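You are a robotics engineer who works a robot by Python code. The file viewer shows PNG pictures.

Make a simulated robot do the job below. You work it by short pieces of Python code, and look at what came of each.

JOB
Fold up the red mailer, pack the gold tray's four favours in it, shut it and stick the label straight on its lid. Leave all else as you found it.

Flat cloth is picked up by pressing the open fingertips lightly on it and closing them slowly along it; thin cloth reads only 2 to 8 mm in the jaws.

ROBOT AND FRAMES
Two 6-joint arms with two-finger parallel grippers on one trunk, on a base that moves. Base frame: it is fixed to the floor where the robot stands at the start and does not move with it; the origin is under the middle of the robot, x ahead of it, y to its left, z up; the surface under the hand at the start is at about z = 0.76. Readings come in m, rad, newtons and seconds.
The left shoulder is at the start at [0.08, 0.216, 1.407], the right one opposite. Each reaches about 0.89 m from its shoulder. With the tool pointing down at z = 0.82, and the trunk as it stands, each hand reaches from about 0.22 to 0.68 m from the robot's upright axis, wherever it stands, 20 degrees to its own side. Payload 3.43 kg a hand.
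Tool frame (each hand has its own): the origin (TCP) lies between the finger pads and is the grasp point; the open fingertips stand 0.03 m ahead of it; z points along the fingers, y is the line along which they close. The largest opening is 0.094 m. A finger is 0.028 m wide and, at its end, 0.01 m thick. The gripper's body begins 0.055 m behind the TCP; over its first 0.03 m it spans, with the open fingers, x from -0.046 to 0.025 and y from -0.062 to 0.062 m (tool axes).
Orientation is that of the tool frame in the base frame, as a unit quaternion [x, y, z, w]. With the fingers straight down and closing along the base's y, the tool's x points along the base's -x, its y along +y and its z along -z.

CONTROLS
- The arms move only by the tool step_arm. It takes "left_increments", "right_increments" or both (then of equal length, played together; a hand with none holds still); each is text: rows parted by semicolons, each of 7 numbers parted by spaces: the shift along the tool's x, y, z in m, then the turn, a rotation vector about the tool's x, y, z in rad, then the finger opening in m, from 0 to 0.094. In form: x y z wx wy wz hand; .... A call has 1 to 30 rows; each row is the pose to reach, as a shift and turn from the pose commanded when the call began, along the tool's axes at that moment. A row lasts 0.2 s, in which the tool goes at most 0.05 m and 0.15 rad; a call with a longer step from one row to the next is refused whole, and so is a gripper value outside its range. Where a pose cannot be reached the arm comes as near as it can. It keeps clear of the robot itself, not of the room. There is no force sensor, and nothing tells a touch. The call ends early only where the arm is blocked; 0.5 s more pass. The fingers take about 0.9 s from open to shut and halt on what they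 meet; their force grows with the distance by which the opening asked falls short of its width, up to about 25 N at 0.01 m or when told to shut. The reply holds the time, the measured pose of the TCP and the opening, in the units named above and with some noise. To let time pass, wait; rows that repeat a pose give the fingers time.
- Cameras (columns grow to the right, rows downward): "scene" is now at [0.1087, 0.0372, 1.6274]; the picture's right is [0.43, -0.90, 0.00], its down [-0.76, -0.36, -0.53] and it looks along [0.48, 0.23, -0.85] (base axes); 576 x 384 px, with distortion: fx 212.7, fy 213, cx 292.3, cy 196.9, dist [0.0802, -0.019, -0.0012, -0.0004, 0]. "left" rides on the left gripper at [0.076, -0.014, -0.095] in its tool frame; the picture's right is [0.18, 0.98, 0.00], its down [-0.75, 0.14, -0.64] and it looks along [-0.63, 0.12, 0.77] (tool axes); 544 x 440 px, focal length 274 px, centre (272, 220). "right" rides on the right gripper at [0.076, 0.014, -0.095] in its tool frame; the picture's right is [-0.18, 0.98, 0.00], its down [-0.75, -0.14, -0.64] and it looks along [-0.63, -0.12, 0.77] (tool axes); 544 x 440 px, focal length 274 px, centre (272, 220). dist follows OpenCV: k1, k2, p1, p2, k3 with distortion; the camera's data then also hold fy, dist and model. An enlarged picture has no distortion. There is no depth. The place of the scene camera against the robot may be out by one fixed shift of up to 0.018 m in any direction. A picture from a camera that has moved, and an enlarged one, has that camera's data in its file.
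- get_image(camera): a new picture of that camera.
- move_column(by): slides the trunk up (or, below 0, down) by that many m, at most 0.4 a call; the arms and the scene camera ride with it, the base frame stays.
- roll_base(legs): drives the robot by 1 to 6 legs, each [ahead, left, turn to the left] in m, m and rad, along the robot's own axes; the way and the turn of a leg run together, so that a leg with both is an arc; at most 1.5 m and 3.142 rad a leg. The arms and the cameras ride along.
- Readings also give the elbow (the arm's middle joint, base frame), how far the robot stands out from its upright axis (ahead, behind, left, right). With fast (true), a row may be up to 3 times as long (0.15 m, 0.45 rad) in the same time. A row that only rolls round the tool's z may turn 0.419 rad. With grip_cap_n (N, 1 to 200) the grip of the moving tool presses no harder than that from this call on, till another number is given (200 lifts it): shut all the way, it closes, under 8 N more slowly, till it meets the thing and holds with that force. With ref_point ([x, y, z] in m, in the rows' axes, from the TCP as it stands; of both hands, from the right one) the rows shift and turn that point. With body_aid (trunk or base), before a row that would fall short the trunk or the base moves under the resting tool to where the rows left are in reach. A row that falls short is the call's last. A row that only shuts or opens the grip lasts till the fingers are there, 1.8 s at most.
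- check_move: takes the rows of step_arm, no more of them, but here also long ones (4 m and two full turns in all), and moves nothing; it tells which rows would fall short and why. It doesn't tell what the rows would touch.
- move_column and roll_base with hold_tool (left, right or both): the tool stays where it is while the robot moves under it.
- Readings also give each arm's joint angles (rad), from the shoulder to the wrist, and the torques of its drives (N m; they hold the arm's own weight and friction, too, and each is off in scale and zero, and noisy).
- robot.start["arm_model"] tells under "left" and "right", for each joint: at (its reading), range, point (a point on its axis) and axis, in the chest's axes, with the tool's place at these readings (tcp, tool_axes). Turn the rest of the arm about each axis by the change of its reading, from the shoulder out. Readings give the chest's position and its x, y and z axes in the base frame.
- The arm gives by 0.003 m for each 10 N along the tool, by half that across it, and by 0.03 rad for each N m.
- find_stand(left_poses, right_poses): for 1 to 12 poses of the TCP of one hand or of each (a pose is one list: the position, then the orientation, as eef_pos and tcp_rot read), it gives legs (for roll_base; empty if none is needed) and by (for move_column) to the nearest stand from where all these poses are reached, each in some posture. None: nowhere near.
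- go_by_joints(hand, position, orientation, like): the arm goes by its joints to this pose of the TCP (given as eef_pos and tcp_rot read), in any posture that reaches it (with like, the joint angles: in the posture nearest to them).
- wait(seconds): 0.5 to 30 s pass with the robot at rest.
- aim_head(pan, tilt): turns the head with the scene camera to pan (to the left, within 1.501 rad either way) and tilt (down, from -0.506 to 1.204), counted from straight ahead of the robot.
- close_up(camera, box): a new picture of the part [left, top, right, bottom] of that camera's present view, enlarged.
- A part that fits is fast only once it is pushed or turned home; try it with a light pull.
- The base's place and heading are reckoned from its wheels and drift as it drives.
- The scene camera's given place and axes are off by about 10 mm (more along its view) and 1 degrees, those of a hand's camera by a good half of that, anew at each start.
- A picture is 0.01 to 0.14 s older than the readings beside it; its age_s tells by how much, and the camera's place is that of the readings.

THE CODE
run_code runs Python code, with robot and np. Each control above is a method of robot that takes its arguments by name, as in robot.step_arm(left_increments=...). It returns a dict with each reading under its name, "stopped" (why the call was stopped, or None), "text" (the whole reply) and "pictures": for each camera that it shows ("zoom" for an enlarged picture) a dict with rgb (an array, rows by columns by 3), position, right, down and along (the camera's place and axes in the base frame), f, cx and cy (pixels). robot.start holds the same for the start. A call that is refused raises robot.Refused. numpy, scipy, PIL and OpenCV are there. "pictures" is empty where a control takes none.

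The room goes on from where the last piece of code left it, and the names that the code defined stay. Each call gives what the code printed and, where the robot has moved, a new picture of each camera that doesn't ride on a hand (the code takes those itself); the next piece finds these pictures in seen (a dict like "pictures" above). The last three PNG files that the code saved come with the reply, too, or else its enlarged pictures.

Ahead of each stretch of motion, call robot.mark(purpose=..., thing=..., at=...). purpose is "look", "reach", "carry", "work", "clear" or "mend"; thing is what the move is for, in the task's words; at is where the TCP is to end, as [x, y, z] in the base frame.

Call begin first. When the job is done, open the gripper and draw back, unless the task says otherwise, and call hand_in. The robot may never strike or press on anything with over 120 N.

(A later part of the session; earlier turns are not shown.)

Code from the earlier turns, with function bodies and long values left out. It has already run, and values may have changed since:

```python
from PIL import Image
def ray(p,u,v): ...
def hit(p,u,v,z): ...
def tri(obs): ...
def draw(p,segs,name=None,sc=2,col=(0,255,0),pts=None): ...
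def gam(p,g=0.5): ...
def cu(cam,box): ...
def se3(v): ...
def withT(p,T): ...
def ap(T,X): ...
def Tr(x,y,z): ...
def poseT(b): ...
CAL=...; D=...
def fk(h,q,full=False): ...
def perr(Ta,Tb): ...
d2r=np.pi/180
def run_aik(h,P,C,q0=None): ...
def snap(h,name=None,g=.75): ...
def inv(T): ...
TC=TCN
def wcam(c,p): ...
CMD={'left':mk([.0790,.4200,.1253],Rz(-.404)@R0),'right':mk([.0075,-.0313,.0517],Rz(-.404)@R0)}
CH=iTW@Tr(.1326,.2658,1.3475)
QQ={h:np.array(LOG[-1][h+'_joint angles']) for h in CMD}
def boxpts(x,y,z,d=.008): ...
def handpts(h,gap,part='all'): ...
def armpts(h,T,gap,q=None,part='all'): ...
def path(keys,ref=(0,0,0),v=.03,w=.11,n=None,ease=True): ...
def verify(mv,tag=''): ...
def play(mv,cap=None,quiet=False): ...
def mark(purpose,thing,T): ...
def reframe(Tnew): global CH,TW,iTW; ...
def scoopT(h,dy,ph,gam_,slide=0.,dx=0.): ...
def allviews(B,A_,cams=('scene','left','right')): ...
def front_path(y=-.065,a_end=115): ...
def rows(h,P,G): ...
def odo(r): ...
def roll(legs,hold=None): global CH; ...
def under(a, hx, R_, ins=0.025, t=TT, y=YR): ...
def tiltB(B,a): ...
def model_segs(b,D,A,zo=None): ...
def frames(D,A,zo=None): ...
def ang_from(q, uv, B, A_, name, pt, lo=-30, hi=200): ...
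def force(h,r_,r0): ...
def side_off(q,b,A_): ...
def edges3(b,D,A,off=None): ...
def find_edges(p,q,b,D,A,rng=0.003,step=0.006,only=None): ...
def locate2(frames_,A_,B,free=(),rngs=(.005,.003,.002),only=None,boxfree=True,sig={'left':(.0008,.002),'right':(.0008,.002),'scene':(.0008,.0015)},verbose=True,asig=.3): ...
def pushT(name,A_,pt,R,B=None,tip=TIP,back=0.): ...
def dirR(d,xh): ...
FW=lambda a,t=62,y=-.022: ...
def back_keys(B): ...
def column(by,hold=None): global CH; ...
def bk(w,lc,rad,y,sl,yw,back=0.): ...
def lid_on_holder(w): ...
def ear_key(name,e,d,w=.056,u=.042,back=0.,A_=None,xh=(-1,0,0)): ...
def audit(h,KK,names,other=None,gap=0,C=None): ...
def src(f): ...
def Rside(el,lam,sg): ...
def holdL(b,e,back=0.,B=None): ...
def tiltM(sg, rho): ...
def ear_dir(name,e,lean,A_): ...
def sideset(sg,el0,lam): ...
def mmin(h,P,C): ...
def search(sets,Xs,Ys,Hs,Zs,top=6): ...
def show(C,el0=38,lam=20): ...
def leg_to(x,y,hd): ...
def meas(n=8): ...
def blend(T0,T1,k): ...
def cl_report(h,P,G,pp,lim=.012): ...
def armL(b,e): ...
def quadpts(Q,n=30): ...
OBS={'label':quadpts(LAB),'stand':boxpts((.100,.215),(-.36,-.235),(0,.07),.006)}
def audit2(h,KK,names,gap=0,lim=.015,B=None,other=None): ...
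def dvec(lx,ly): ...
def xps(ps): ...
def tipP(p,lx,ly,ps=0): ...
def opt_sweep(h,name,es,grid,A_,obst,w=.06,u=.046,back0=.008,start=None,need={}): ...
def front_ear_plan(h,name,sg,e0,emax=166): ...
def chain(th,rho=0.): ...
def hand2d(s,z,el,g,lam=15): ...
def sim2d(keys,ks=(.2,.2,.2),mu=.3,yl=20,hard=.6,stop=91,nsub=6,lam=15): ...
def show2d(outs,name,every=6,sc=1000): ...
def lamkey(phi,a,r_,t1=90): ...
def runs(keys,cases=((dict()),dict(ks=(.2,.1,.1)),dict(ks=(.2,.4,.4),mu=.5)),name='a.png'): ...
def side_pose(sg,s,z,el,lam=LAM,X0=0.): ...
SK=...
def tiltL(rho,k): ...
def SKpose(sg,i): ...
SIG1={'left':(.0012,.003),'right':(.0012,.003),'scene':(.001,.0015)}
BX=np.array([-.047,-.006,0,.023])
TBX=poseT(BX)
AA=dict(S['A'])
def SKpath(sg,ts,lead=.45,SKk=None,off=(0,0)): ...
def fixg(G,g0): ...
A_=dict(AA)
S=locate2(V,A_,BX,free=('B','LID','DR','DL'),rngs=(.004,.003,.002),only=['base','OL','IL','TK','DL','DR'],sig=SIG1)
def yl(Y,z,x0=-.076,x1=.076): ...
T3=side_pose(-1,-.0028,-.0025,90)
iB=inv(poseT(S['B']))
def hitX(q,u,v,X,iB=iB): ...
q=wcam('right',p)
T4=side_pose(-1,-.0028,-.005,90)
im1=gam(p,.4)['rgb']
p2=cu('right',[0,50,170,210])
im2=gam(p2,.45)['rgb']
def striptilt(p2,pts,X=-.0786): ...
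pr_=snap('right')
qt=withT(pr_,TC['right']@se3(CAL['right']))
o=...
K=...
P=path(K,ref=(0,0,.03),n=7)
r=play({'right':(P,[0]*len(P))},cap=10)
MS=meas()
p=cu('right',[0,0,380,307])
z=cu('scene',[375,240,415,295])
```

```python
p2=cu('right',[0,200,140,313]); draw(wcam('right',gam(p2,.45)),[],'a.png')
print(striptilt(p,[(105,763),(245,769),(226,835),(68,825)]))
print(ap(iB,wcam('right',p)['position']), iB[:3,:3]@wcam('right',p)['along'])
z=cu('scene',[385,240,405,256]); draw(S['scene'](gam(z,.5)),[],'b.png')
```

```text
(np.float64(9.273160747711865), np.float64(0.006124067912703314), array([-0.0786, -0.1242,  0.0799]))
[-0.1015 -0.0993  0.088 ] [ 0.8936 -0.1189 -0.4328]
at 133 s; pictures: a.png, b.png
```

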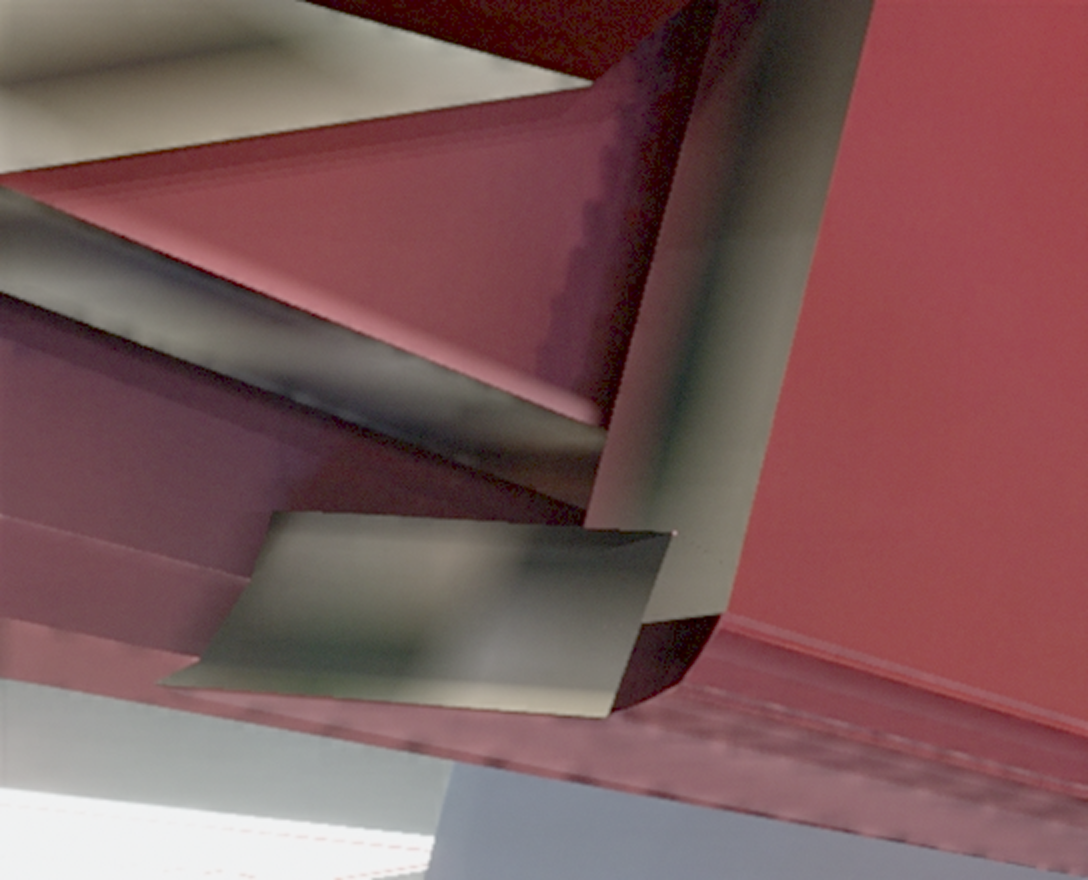

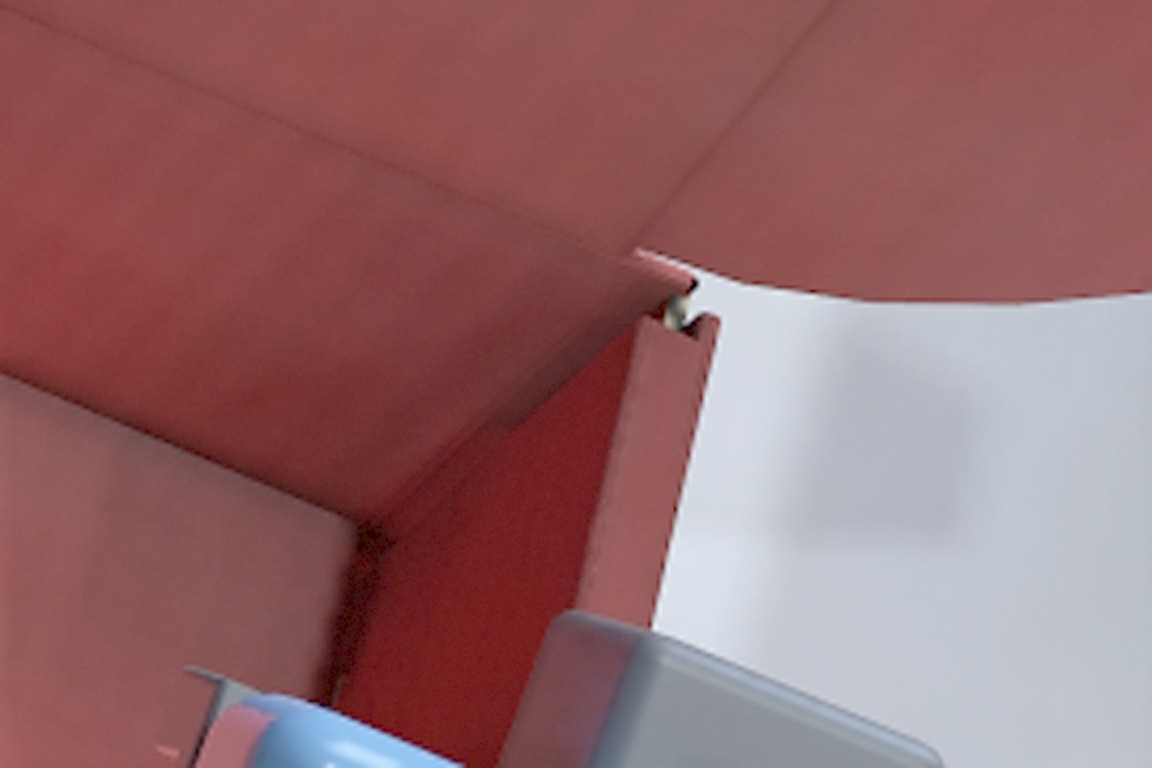

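```python
T5=side_pose(-1,-.0028,.0085,90,16,.002)
P=[CMD['right']]+path([CMD['right'],side_pose(-1,-.0028,.007,90,24,.006),T5],ref=(0,0,.03),n=4)
mark('work','right side wall, checking that its tabs hold',T5)
r=play({'right':(P,[.026]*len(P))})
print([l for l in r['text'].split('\n') if ':' not in l or 'click' in l.lower()])
p=cu('right',[190,15,290,135]); im1=gam(p,.4)['rgb']
p2=cu('right',[0,50,170,210]); im2=gam(p2,.45)['rgb']
z=cu('scene',[375,240,415,295]); im3=gam(z,.42)['rgb']
for n,im in zip('abc',(im1,im2,im3)): Image.fromarray(im).resize((im.shape[1]*2,im.shape[0]*2),Image.BICUBIC).save(n+'.png')
```

```text
t 135.0 trunk [-0.745, 0.095]
  left cmd [-0.0212  0.1192  0.0206] err mm [-0.8 -0.9 11.6] rot [-0.011  0.004 -0.006] gap 0.0066 tq [-0.38, 4.44, -0.07, 0.5, 0.07, 0.39, 0.0]
  right cmd [-0.0369 -0.1307  0.0412] err mm [ 2.1 -1.  -1.8] rot [-0.005 -0.001 -0.001] gap 0.026 tq [0.21, 7.01, -0.12, 10.41, -0.01, 0.3, 0.01]
[]
at 135 s; pictures: scene, a.png, b.png, c.png
```

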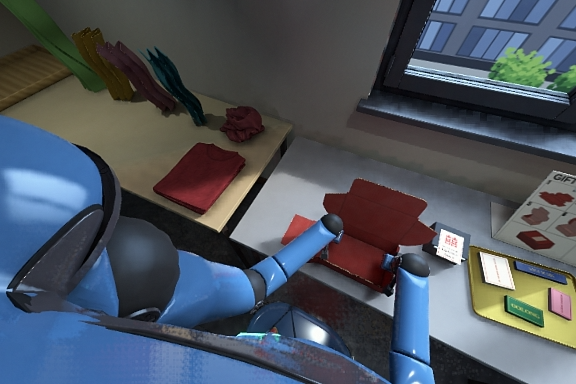

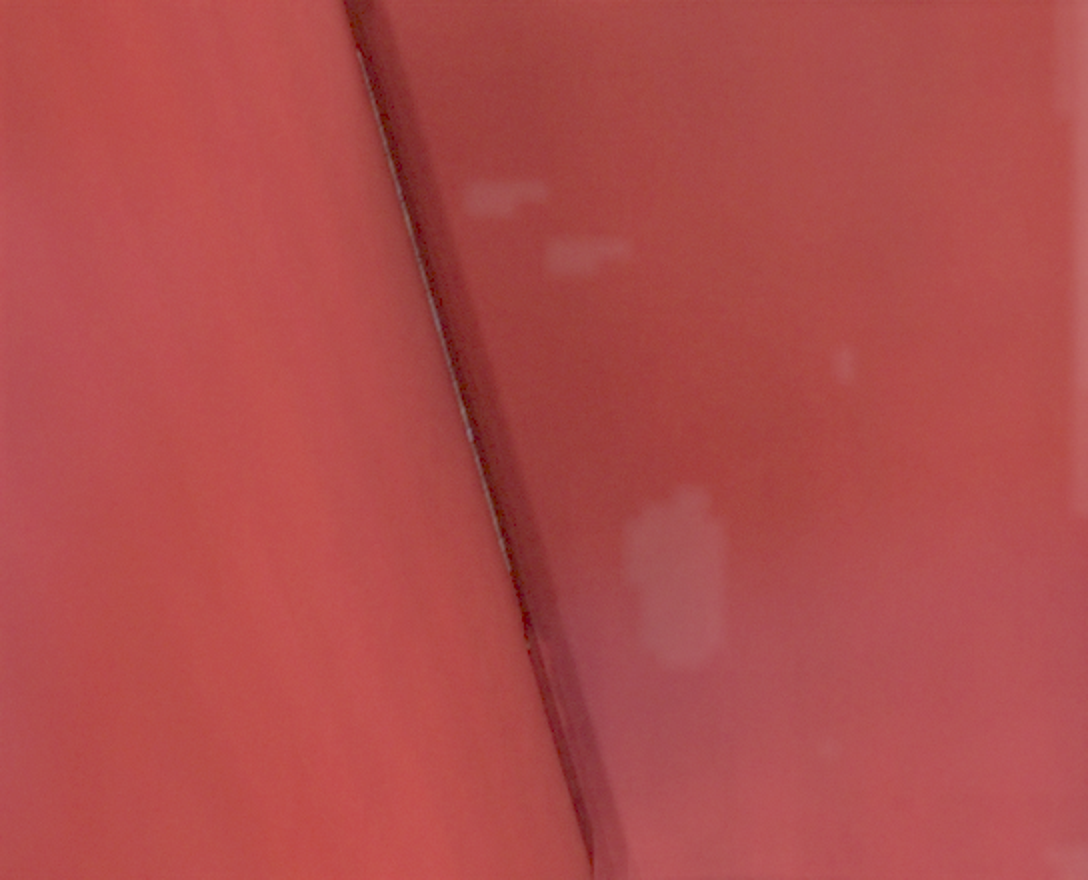

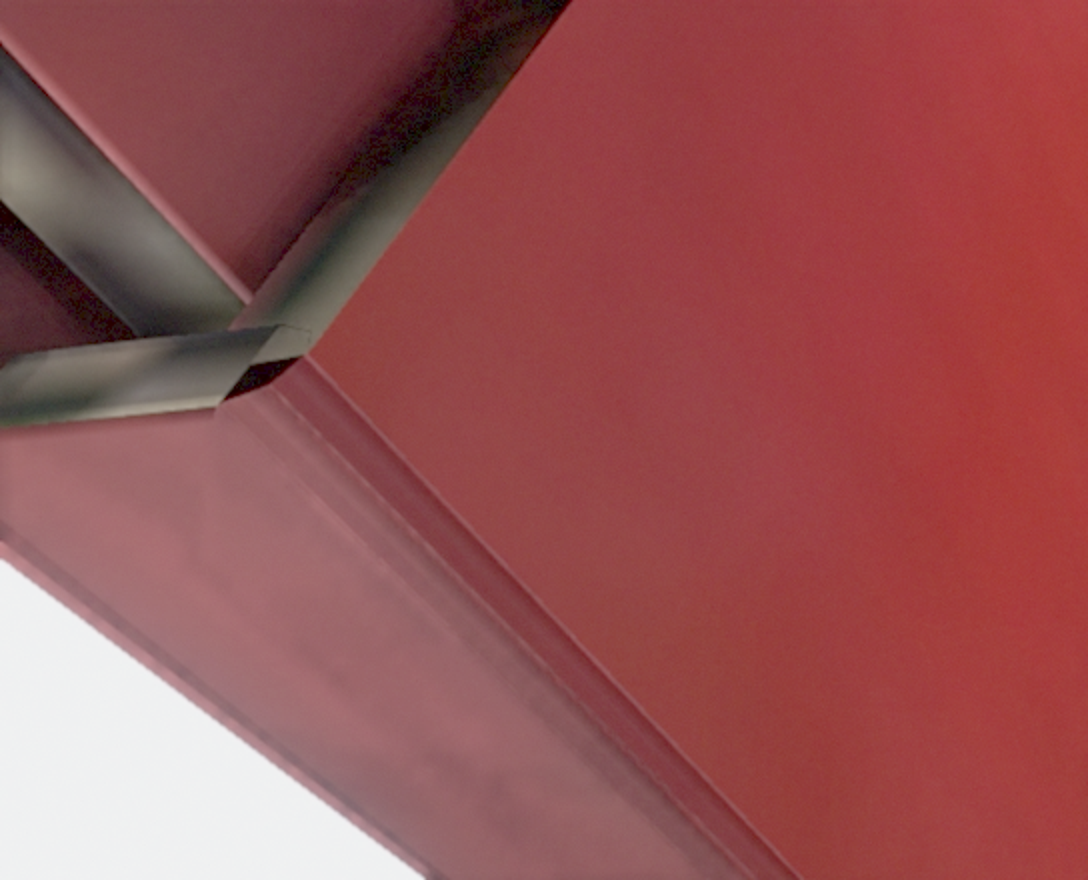

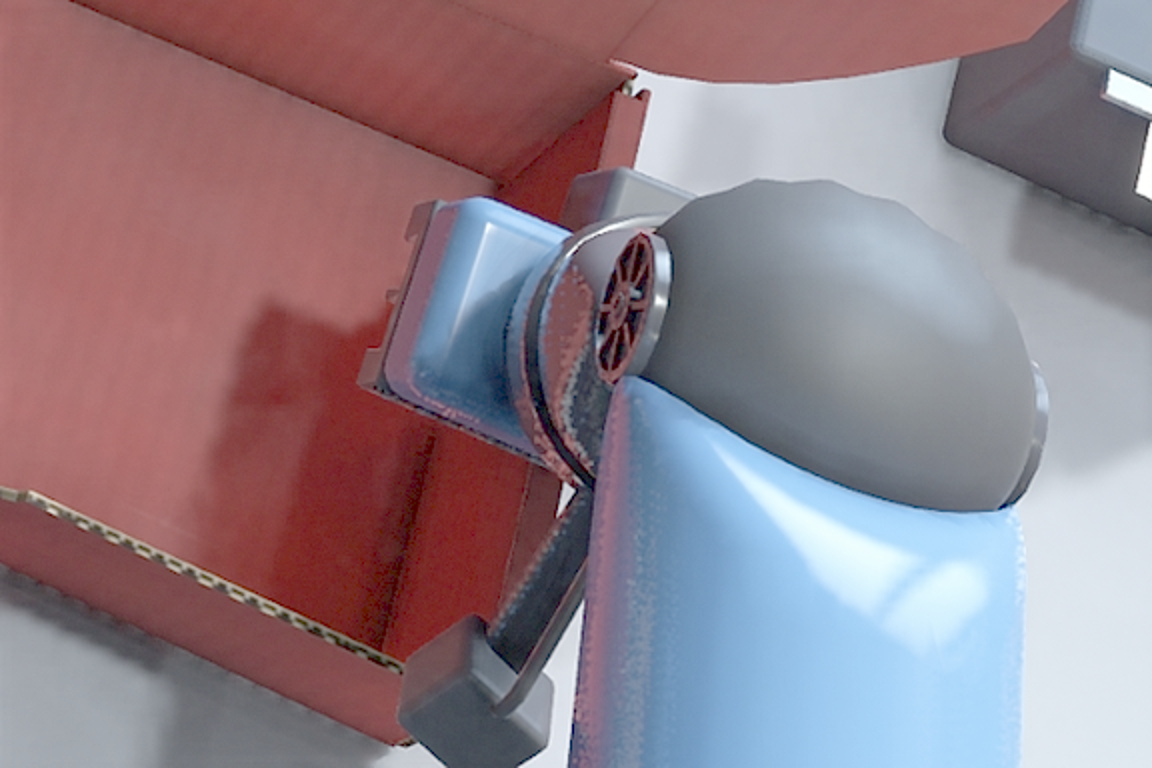

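```python
pf=snap('right'); draw(wcam('right',gam(pf,.5)),[],'c.png')
HRm=Tr(.001,-.001,0)@T5
HR0=Tr(.001,0,-.009)@HRm
mark('reach','right side wall, gripped to hold the mailer',HRm)
r=play({'right':([HRm,HRm,blend(HRm,HR0,.5),HR0],[.02,0,0,0])},cap=200)
AA.update(OR=90*d2r,SR=90*d2r,IR=90*d2r,EBR=90*d2r,EFR=90*d2r,F=86*d2r)
V=allviews(BX,AA,cams=('scene','left'))
S=locate2(V,AA,BX,free=('B','LID','DR','DL','F','EFL'),rngs=(.004,.003,.002),only=['base','OL','IL','TK','DL','DR','F','EFL'],sig=SIG1)
print(perr(CMD['left'],S['left_tool']))
p2=cu('right',[0,0,380,307]); draw(wcam('right',gam(p2,.45)),[],'a.png')
z=cu('scene',[260,150,470,330]); draw(S['scene'](z),model_segs(S['B'],D,S['A']),'b.png')
```

```text
t 136.2 trunk [-0.745, 0.095]
  left cmd [-0.0212  0.1192  0.0206] err mm [-0.8 -0.9 11.6] rot [-0.011  0.004 -0.006] gap 0.0066 tq [-0.56, 2.94, 0.27, 1.09, 0.25, -0.14, -0.03]
  right cmd [-0.0349 -0.1317  0.0322] err mm [ 0.1 -2.7  6.4] rot [-0.004 -0.005 -0.003] gap 0.0133 tq [-0.58, 4.09, 0.42, 1.64, 0.21, 0.5, -0.01]
n [317, 52] med 0.24 B [-0.0504 -0.008   0.      0.0108] B 85.8(0.4) LID -7.1(0.5) DR 0.9(0.3) DL 9.8(0.3) F 88.3(0.2) EFL -30.0(0.5) noise 0.0019
[ 0.0005 -0.0009  0.0086 -0.019   0.0099 -0.0076]
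at 136 s; pictures: scene, c.png, a.png, b.png
```

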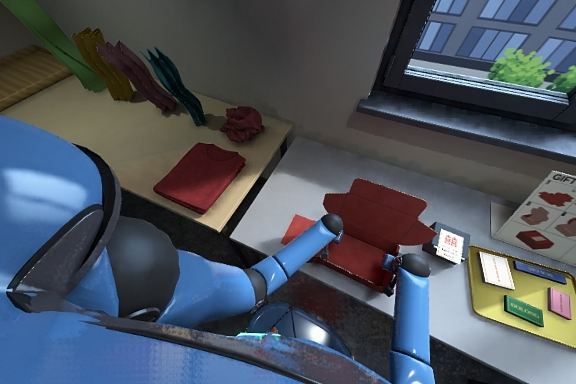

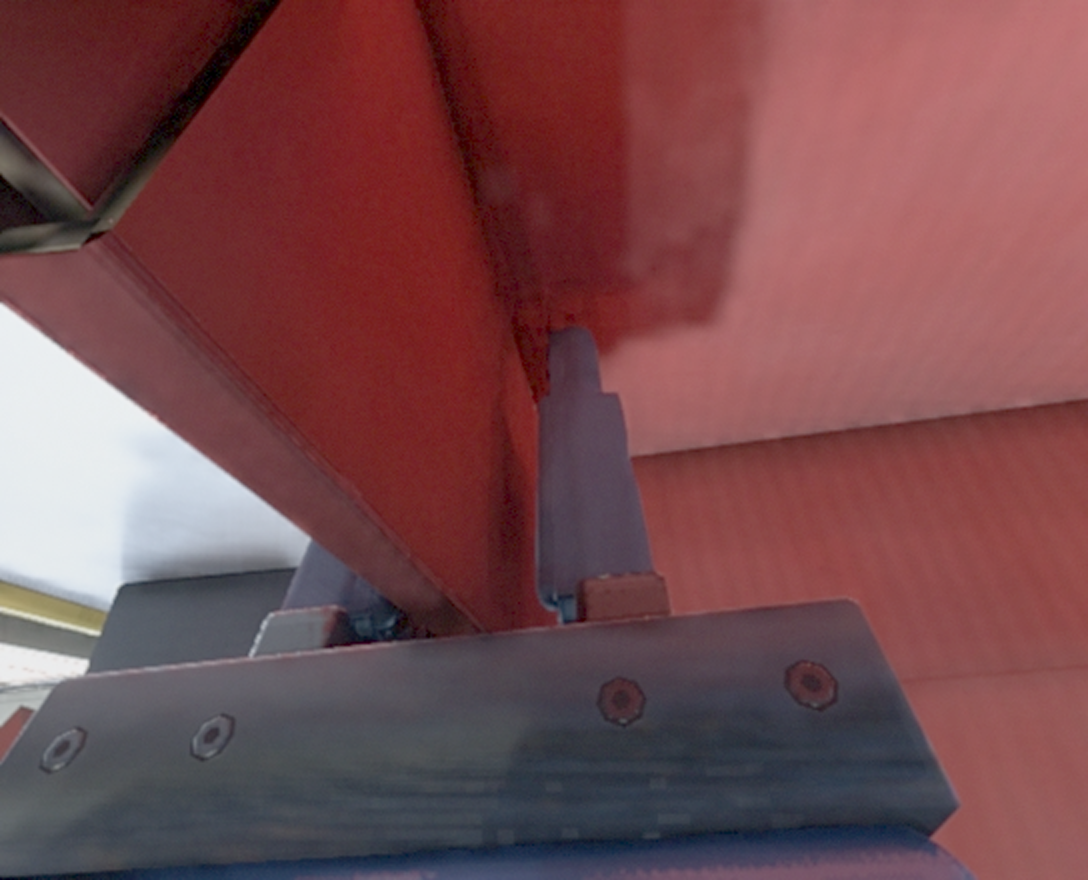

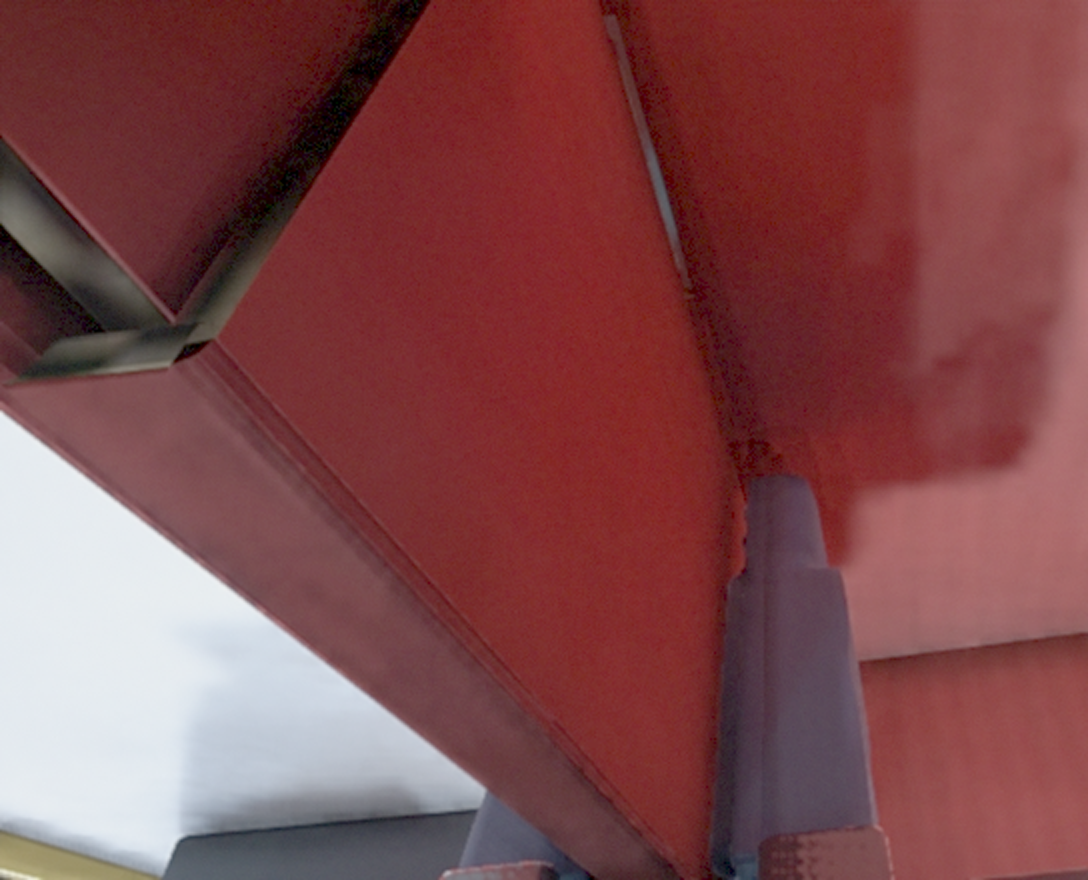

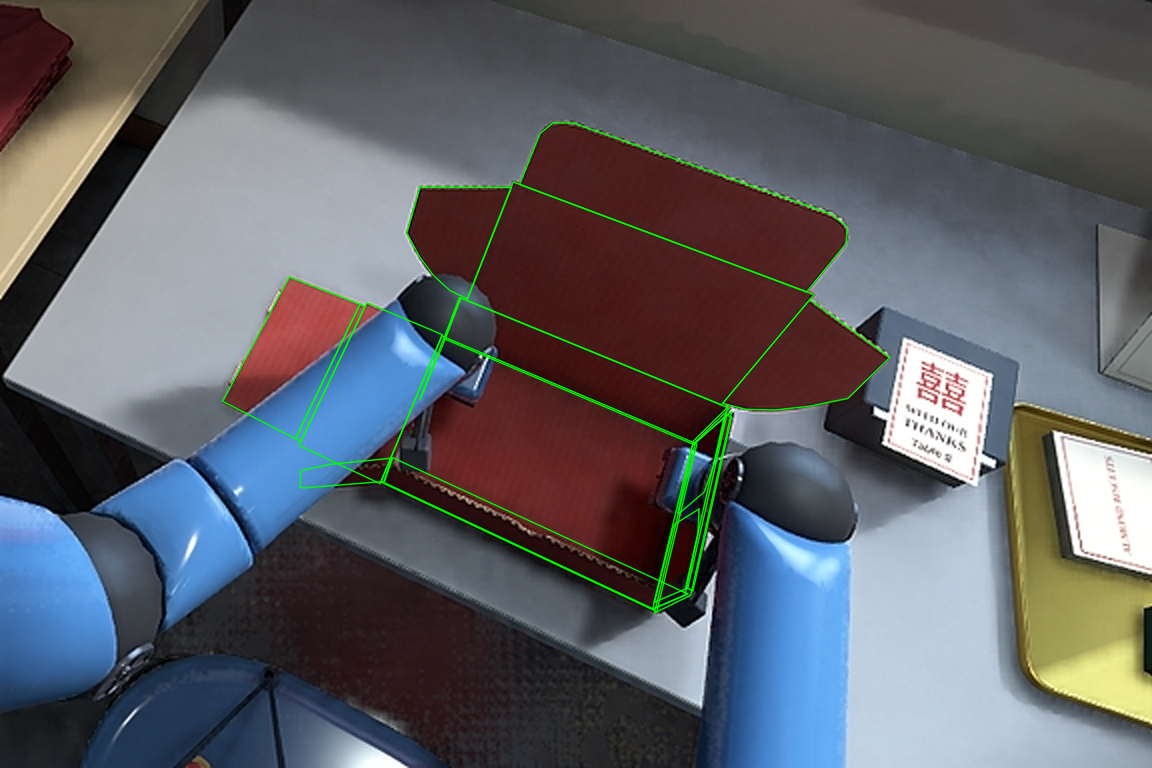

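```python
BX=np.array([-.050,-.008,0,.012]); TBX=poseT(BX); AA=dict(S['A']); AA['F']=83*d2r; AA['EFL']=-31*d2r
KE,KB_=front_ear_plan('left','EFL',1,-31)
Ts=KE[0][0]; Lm=Tr(0,0,.0116)@CMD['left']
Kap=[CMD['left'],Lm@Tr(0,0,-.045),Tr(0,.004,0)@Lm@Tr(0,0,-.088),tipP([-.045,.15,.105],17,0),tipP([-.108,.175,.092],18,1),Tr(-.002,0,0)@Ts@Tr(0,0,-.048),Ts]
PA=[CMD['left']]+path(Kap,ref=(0,0,.03),v=.034)
GA=[.028]*7+[.018,.008]+[0]*(len(PA)-9)
oth=armpts('right',CMD['right'],.013,QQ['right'])
A0=dict(AA); A0['EBL']=80*d2r; A0['B']=83*d2r
audit2('left',[(T,A0) for T in PA],['F','B','EFL','EBL','DL','LID'],gap=GA,other=oth,lim=.015); print()
KE2=[(T,dict(a,EBL=78*d2r,B=83*d2r)) for T,a in KE+KB_[1:]]
audit2('left',KE2,['F','B','EFL','EBL','DL','LID'],other=oth,lim=.02)
PS=path([k for k,a in KE],ref=(0,0,.03),v=.018); PB=path([k for k,a in KB_],ref=(0,0,.03),v=.022)
verify({'left':(PA+PS+PB,GA+[0]*len(PS+PB))})
```

```text
0 m0.78 [ 0.038  0.127 -0.008] body {'F': 0.006, 'EFL': 0.01, 'EBL': 0.001} fing {'EBL': 0.003} z-0.012 arms 0.150
1 m0.71 [0.034 0.127 0.012] body {'EBL': 0.02} fing {'EBL': 0.002} z0.008 arms 0.149
2 m0.63 [0.029 0.127 0.035] body {} fing {'EBL': 0.002} z0.031 arms 0.152
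3 m0.54 [0.024 0.127 0.062] body {} fing {'EBL': 0.003} z0.058 arms 0.157
4 m0.46 [0.016 0.13  0.088] body {} fing {} z0.084 arms 0.159
5 m0.44 [-0.005  0.137  0.099] body {} fing {} z0.095 arms 0.166
6 m0.45 [-0.037  0.147  0.105] body {} fing {} z0.101 arms 0.176
7 m0.47 [-0.066  0.159  0.103] body {} fing {} z0.099 arms 0.191
8 m0.46 [-0.094  0.172  0.097] body {} fing {} z0.092 arms 0.208
9 m0.45 [-0.12   0.173  0.087] body {} fing {} z0.083 arms 0.211
10 m0.48 [-0.145  0.16   0.073] body {} fing {} z0.067 arms 0.186
11 m0.55 [-0.154  0.155  0.055] body {} fing {} z0.049 arms 0.174
12 m0.62 [-0.148  0.156  0.035] body {} fing {} z0.029 arms 0.175
13 m0.71 [-0.135  0.16   0.014] body {} fing {'EFL': 0.009} z0.008 arms 0.178

0 m0.71 [-0.135  0.16   0.014] body {} fing {'EFL': 0.009} z0.008 arms 0.178
1 m0.69 [-0.104  0.178  0.016] body {} fing {'EFL': 0.001} z0.010 arms 0.219
2 m0.72 [-0.08   0.184  0.016] body {} fing {'EFL': 0.002} z0.010 arms 0.232
3 m0.78 [-0.059  0.173  0.015] body {} fing {'EFL': 0.001} z0.009 arms 0.228
4 m0.78 [-0.044  0.153  0.016] body {} fing {'EFL': 0.001} z0.010 arms 0.215
5 m0.68 [-0.026  0.131  0.018] body {} fing {'EFL': 0.001, 'EBL': 0.019} z0.012 arms 0.197
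6 m0.60 [-0.024  0.109  0.016] body {} fing {'EFL': 0.001} z0.012 arms 0.174
7 m0.54 [-0.035  0.089  0.014] body {'EBL': 0.024} fing {'EFL': 0.001} z0.010 arms 0.150
8 m0.50 [-0.054  0.074  0.012] body {'F': 0.023, 'EFL': 0.023} fing {'F': 0.015, 'EFL': 0.002} z0.008 arms 0.130
9 m0.56 [-0.031  0.096  0.019] body {} fing {'EFL': 0.002} z0.015 arms 0.161
10 m0.62 [-0.025  0.122  0.024] body {} fing {'EFL': 0.001} z0.019 arms 0.194
11 m0.67 [-0.047  0.153  0.03 ] body {} fing {'EFL': 0.003} z0.023 arms 0.226
 left rows 36 step [0.0349 0.0862] margin 0.44 j4 row5 dq 0.2 zmin -0.0123
 arm-arm 0.130 row 28
at 136 s; pictures: none, as the robot has not moved
```

```python
mark('reach','front-left ear of the mailer',Ts)
r=play({'left':(PA,GA)})
if not r['stopped']:
    mark('work','front-left ear of the mailer, folded in',KE[-1][0])
    r=play({'left':(PS+PB,[0]*len(PS+PB))})
AA.update(EFL=79*d2r,EBL=78*d2r,B=83*d2r,F=82*d2r)
V=allviews(BX,AA,cams=('scene','left'))
S=locate2(V,AA,BX,free=('B','LID','DR','DL'),rngs=(.008,.004,.002),only=['base','OL','IL','TK','DL','DR'],sig=SIG1)
print(perr(CMD['left'],S['left_tool']))
z=cu('scene',[260,150,470,330]); draw(S['scene'](z),model_segs(S['B'],D,S['A']),'a.png')
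p=snap('left'); draw(S['left'](gam(p,.6)),model_segs(S['B'],D,S['A']),'b.png')
p2=cu('right',[0,0,380,307]); draw(wcam('right',gam(p2,.45)),[],'c.png')
```

```text
t 140.5 trunk [-0.745, 0.095]
  left cmd [-0.1972  0.1471  0.0419] err mm [-2.1 -2.1  2.2] rot [ 0.001 -0.002  0.004] gap 0.0 tq [0.4, 2.13, 0.26, 7.25, -0.34, 0.12, -0.06]
  right cmd [-0.0349 -0.1317  0.0322] err mm [ 0.7 -2.6  6.3] rot [-0.006 -0.007 -0.003] gap 0.0133 tq [-0.21, 3.07, 0.38, 2.59, 0.27, 0.62, -0.07]
t 145.4 trunk [-0.745, 0.095]
  left cmd [-0.1044  0.1585  0.0556] err mm [-2.8 -0.6  1.4] rot [-0.001 -0.002 -0.004] gap 0.0 tq [-0.27, 5.52, -0.11, 7.32, 0.54, 0.24, 0.04]
  right cmd [-0.0349 -0.1317  0.0322] err mm [ 1.  -1.5  7.2] rot [-0.004 -0.007 -0.007] gap 0.0133 tq [-0.77, 3.26, 0.42, 2.06, 0.45, 0.14, 0.02]
n [572, 79] med 0.28 B [-0.0463 -0.0066  0.      0.0117] B 86.2(0.3) LID -7.6(0.4) DR 0.8(0.3) DL 9.6(0.2) noise 0.002
[-0.0027  0.0013  0.002  -0.0015  0.0004 -0.0046]
at 145 s; pictures: scene, a.png, b.png, c.png
```

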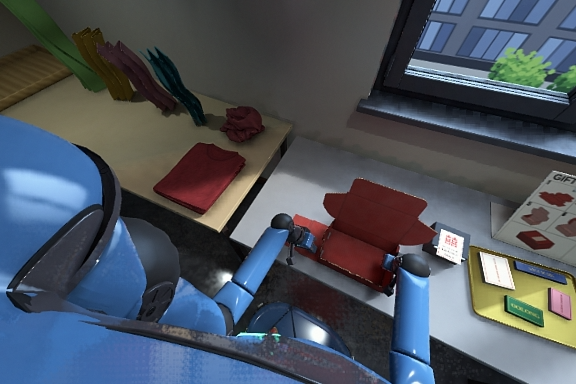

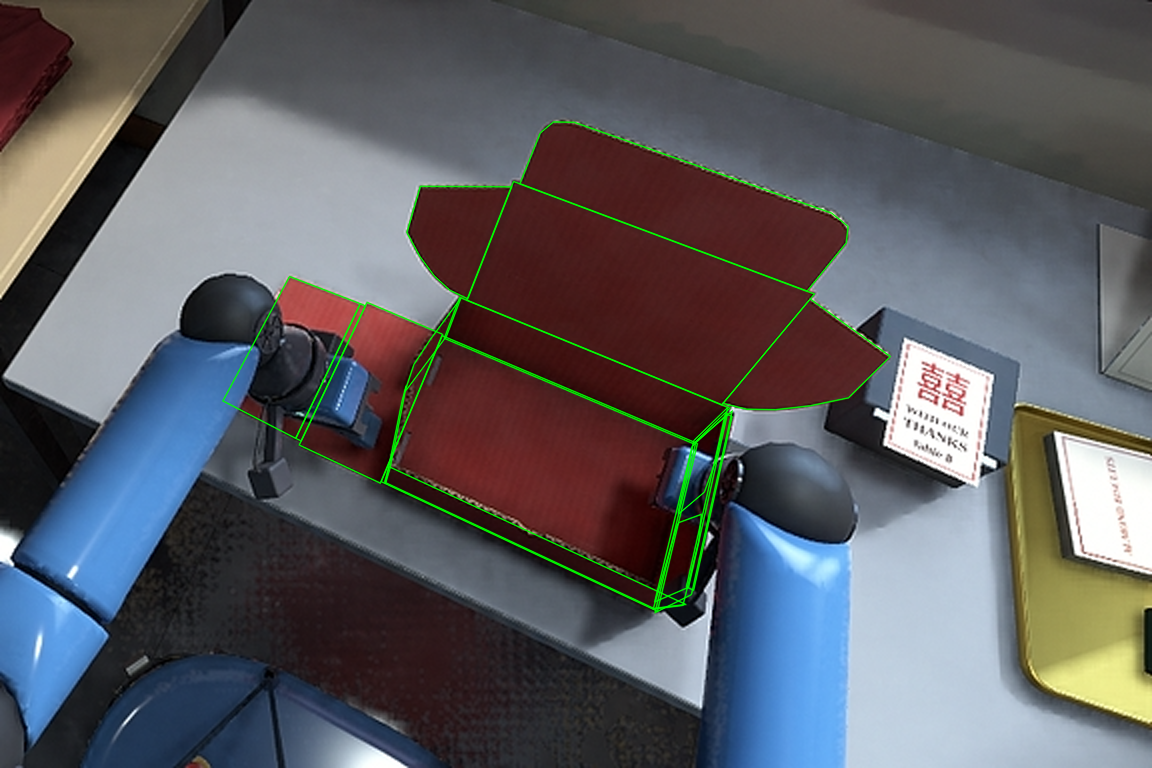

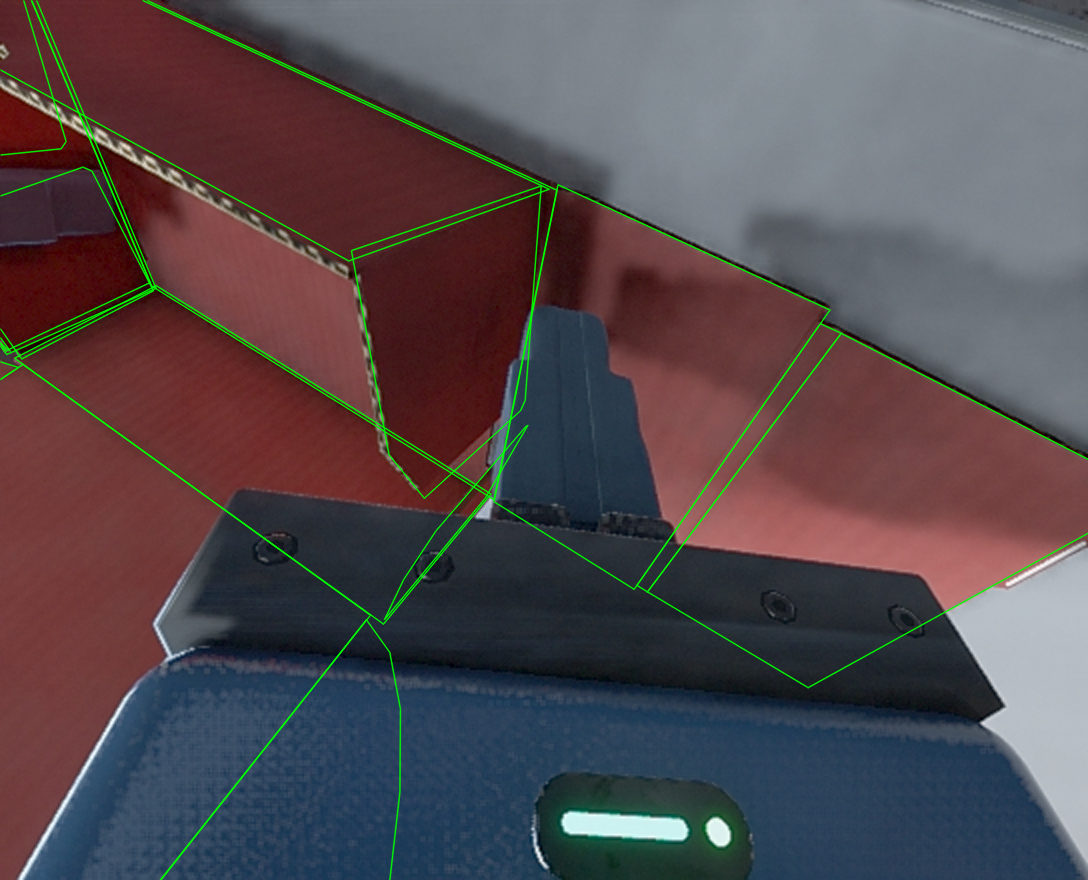

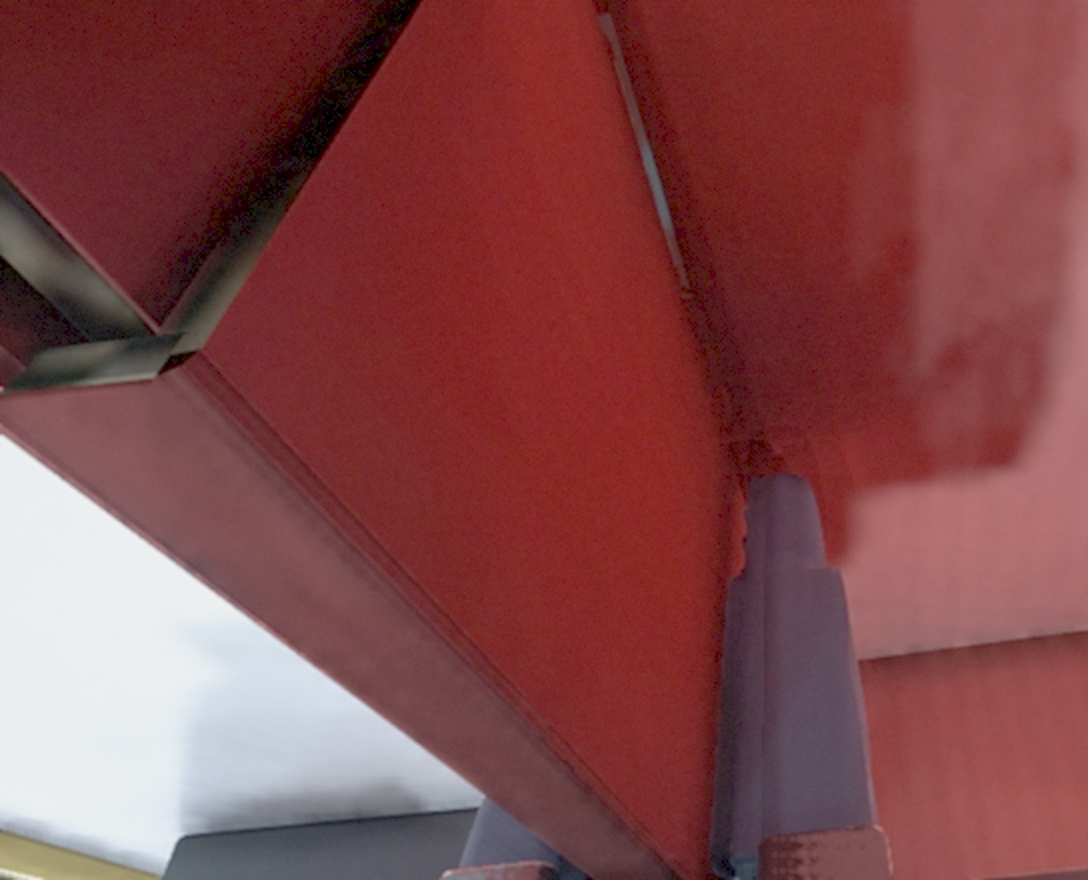

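```python
CMD['left']=Tr(-.0025,0,.0018)@CMD['left']
BX=S['B'].copy(); TBX=poseT(BX); AA=dict(S['A']); AA['F']=84*d2r
ps=snap('scene'); qs=S['scene'](ps)
for zz in (0,.05,.1,.15): print(zz,hit(qs,222,233,zz),hit(qs,293,124,zz))
zt=cu('scene',[180,100,320,270])
LX=[(22,-.015),(21,-.013),(19,-.008),(17,-.004)]+[(15,0)]*11
Kout=[CMD['left'],side_pose(1,.075,.05,50,16,-.04),side_pose(1,.15,.056,37,20,-.025),side_pose(1,.186,.046,30,22,-.02)]
PLo=path(Kout,ref=(0,0,.03),v=.03)
audit2('left',[(T,AA) for T in PLo[-3:]+[side_pose(1,.16,.024,28,22,-.018)]+[SKpose(1,i) for i in range(15)]],['F','DL','LID'],lim=.02,gap=[0]*4+[k[4] for k in SK],other=armpts('right',CMD['right'],.013,QQ['right']))
Q,M=run_aik('left',PLo+[side_pose(1,.16,.024,28,22,-.018)],CH,QQ['left'])
for T,q_ in list(zip(PLo+[side_pose(1,.16,.024,28,22,-.018)],Q))[-3:]:
    H=armpts('left',T,0,q_); i=H[:,1].argmax(); print('ymax',H[i],'elbow',ap(CH,fk('left',q_,True)[1])[3])
```

```text
0 [-0.1976  0.5321  0.    ] [0.5762 0.5745 0.    ]
0.05 [-0.2091  0.5069  0.05  ] [0.5196 0.5468 0.05  ]
0.1 [-0.2207  0.4816  0.1   ] [0.463  0.5191 0.1   ]
0.15 [-0.2322  0.4564  0.15  ] [0.4063 0.4914 0.15  ]
0 m0.41 [-0.011  0.286  0.059] body {} fing {} z0.048 arms 0.350
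1 m0.39 [-0.009  0.303  0.054] body {} fing {} z0.043 arms 0.363
2 m0.37 [-0.007  0.318  0.049] body {} fing {} z0.037 arms 0.376
3 m0.45 [-0.005  0.292  0.026] body {} fing {} z0.015 arms 0.364
4 m0.52 [-0.002  0.26   0.018] body {} fing {} z0.007 arms 0.334
5 m0.51 [0.    0.252 0.029] body {} fing {} z0.018 arms 0.325
6 m0.51 [0.005 0.234 0.042] body {} fing {} z0.031 arms 0.305
7 m0.52 [0.009 0.21  0.052] body {} fing {} z0.041 arms 0.281
8 m0.53 [0.014 0.189 0.06 ] body {} fing {} z0.049 arms 0.260
9 m0.57 [0.014 0.169 0.068] body {} fing {} z0.052 arms 0.236
10 m0.61 [0.014 0.15  0.076] body {} fing {} z0.053 arms 0.213
11 m0.64 [0.014 0.134 0.083] body {} fing {} z0.055 arms 0.192
12 m0.68 [0.014 0.118 0.083] body {} fing {} z0.050 arms 0.173
13 m0.72 [0.014 0.113 0.077] body {} fing {} z0.044 arms 0.162
14 m0.75 [0.014 0.11  0.068] body {} fing {} z0.038 arms 0.156
15 m0.77 [0.014 0.109 0.056] body {} fing {} z0.034 arms 0.154
16 m0.75 [0.014 0.112 0.046] body {} fing {} z0.032 arms 0.163
17 m0.71 [0.014 0.118 0.037] body {} fing {} z0.029 arms 0.166
18 m0.71 [0.014 0.121 0.026] body {} fing {} z0.020 arms 0.160
ymax [-0.1476  0.5297  0.1717] elbow [-0.3809  0.2973  0.29  ]
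ymax [-0.1498  0.5489  0.1534] elbow [-0.3678  0.3117  0.2935]
ymax [-0.1475  0.5265  0.1228] elbow [-0.3624  0.3109  0.2943]
at 145 s; pictures: 891_zoom.png
```

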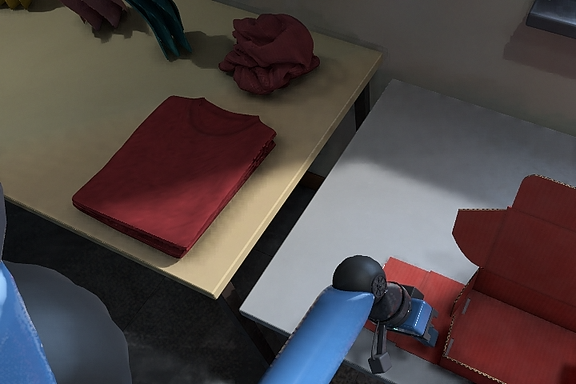

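```python
p0s=robot.start['pictures']['scene']
Image.fromarray(p0s['rgb']).resize((1152,768),Image.BICUBIC).save('a.png')
qz=S['scene'](zt); print(hit(qz,392,79,-.0025),hit(qz,240,312,-.0025))
for zz in (0,.03,.06,.09): print(zz,hit(qz,383,54,zz),hit(qz,217,296,zz))
```

```text
[ 0.4957  0.5116 -0.0025] [-0.2024  0.4899 -0.0025]
0 [0.5702 0.5743 0.    ] [-0.1958  0.5466  0.    ]
0.03 [0.5365 0.5577 0.03  ] [-0.2028  0.531   0.03  ]
0.06 [0.5027 0.5411 0.06  ] [-0.2098  0.5153  0.06  ]
0.09 [0.4689 0.5245 0.09  ] [-0.2168  0.4997  0.09  ]
at 145 s; pictures: a.png
```

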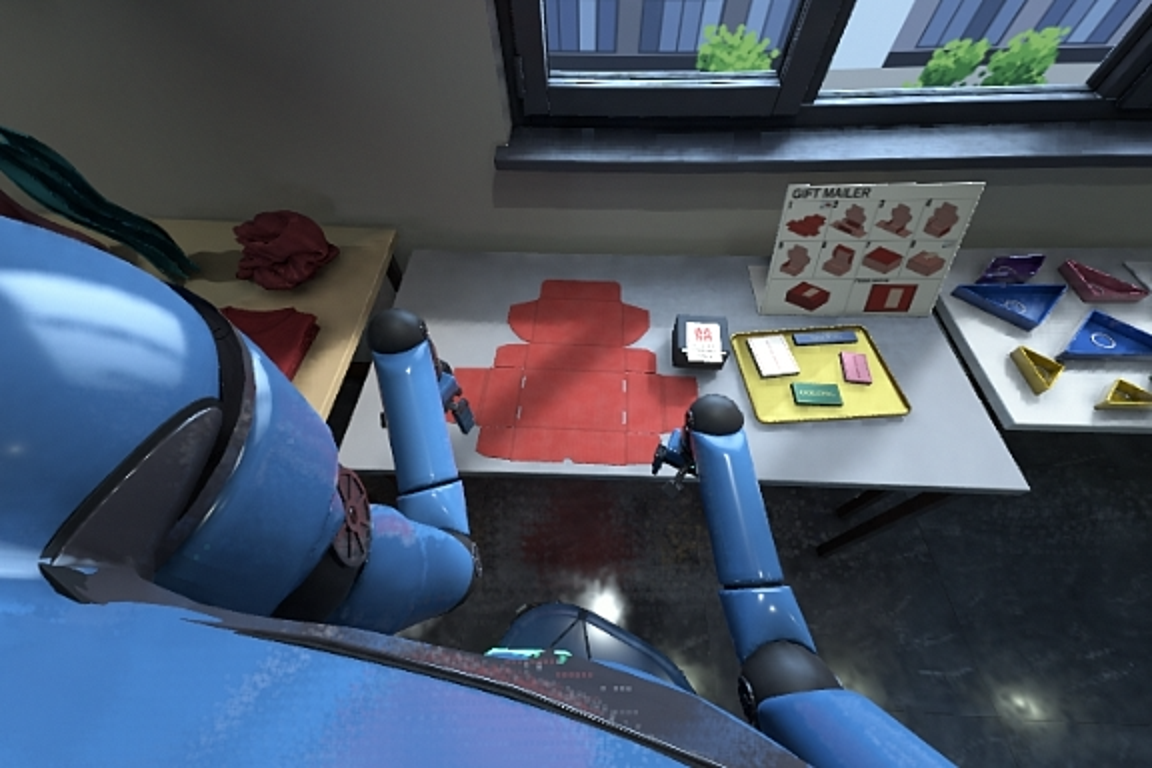

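```python
q0=wcam('scene',p0s); print(tri([(q0,395/2,229/2),(qz,383,54)]))
OBS['wood']=boxpts((-.225,.1),(.51,.6),(.03,.068),.006)
Kout=[CMD['left'],side_pose(1,.075,.05,52,16,-.04),side_pose(1,.148,.056,40,20,-.025),side_pose(1,.184,.046,34,22,-.02)]
PLo=path(Kout,ref=(0,0,.03),v=.03)
Kin=[side_pose(1,.164,.029,31,22,-.018),side_pose(1,.145,.019,29,22,-.016),SKpose(1,0)]
audit2('left',[(T,AA) for T in PLo[-3:]+Kin],['F'],lim=.04)
HR0=CMD['right'].copy(); PRR=np.array([.001,0,-.007]); HRm=Tr(*(-PRR))@HR0
def tiltR(rho,k): return Tr(*(PRR*k))@TBX@tiltM(-1,rho)@inv(TBX)@HRm
PT=path([HR0,tiltR(2,.8),tiltR(7,.6),tiltR(12.5,.5)],ref=(0,0,.03),n=6)
mv={'left':(PLo+[PLo[-1]]*3,[0]*(len(PLo)+3)),'right':([HR0]*(len(PLo)-3)+PT,[0]*(len(PLo)+3))}
verify(mv); print(ap(tiltR(12.5,0),handpts('right',.013))[:,2].min())
```

```text
(array([0.5176, 0.5461, 0.0491]), [0.0023975509607881305, 0.0023975509607882303])
0 m0.44 [-0.011  0.284  0.059] body {} fing {} z0.048 
1 m0.41 [-0.009  0.301  0.055] body {} fing {} z0.044 
2 m0.40 [-0.007  0.316  0.049] body {} fing {} z0.038 
3 m0.45 [-0.005  0.296  0.032] body {'wood': 0.035} fing {} z0.020 
4 m0.49 [-0.003  0.277  0.022] body {'wood': 0.029} fing {} z0.010 
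5 m0.52 [-0.002  0.26   0.018] body {'wood': 0.034} fing {} z0.007 
 left rows 12 step [0.0237 0.0658] margin 0.40 j4 row8 dq 0.1 zmin 0.0310
 right rows 12 step [0.0018 0.0412] margin 0.77 j4 row11 dq 0.05 zmin -0.0005
 arm-arm 0.237 row 0
0.003245808804476037
at 145 s; pictures: none, as the robot has not moved
```

```python
mark('reach','left side wall of the mailer (box tipped to lift it)',PLo[-1])
r=play(mv)
A_=dict(AA); A_['OL']=-4*d2r; A_['SL']=-1*d2r; A_['IL']=-1*d2r
TT=TBX@tiltM(-1,10.5)
z=cu('scene',[260,150,470,330]); draw(S['scene'](z),model_segs(TT,D,A_),'a.png')
p=snap('left'); draw(wcam('left',gam(p,.7)),model_segs(TT,D,A_),'b.png')
p2=cu('right',[0,0,380,307]); draw(wcam('right',gam(p2,.45)),[],'c.png')
```

```text
t 148.3 trunk [-0.745, 0.095]
  left cmd [-0.0685  0.3322  0.0645] err mm [ 1.6 -1.2 -0.2] rot [ 0.002 -0.001  0.003] gap 0.0 tq [-0.06, 8.55, -0.14, 6.59, 1.01, -0.35, -0.02]
  right cmd [-0.0353 -0.1408  0.0353] err mm [ 3.1 -0.7  3.1] rot [-0.006 -0.008 -0.002] gap 0.0133 tq [-0.49, 4.74, -0.02, 5.16, -0.35, 0.24, -0.06]
at 148 s; pictures: scene, a.png, b.png, c.png
```

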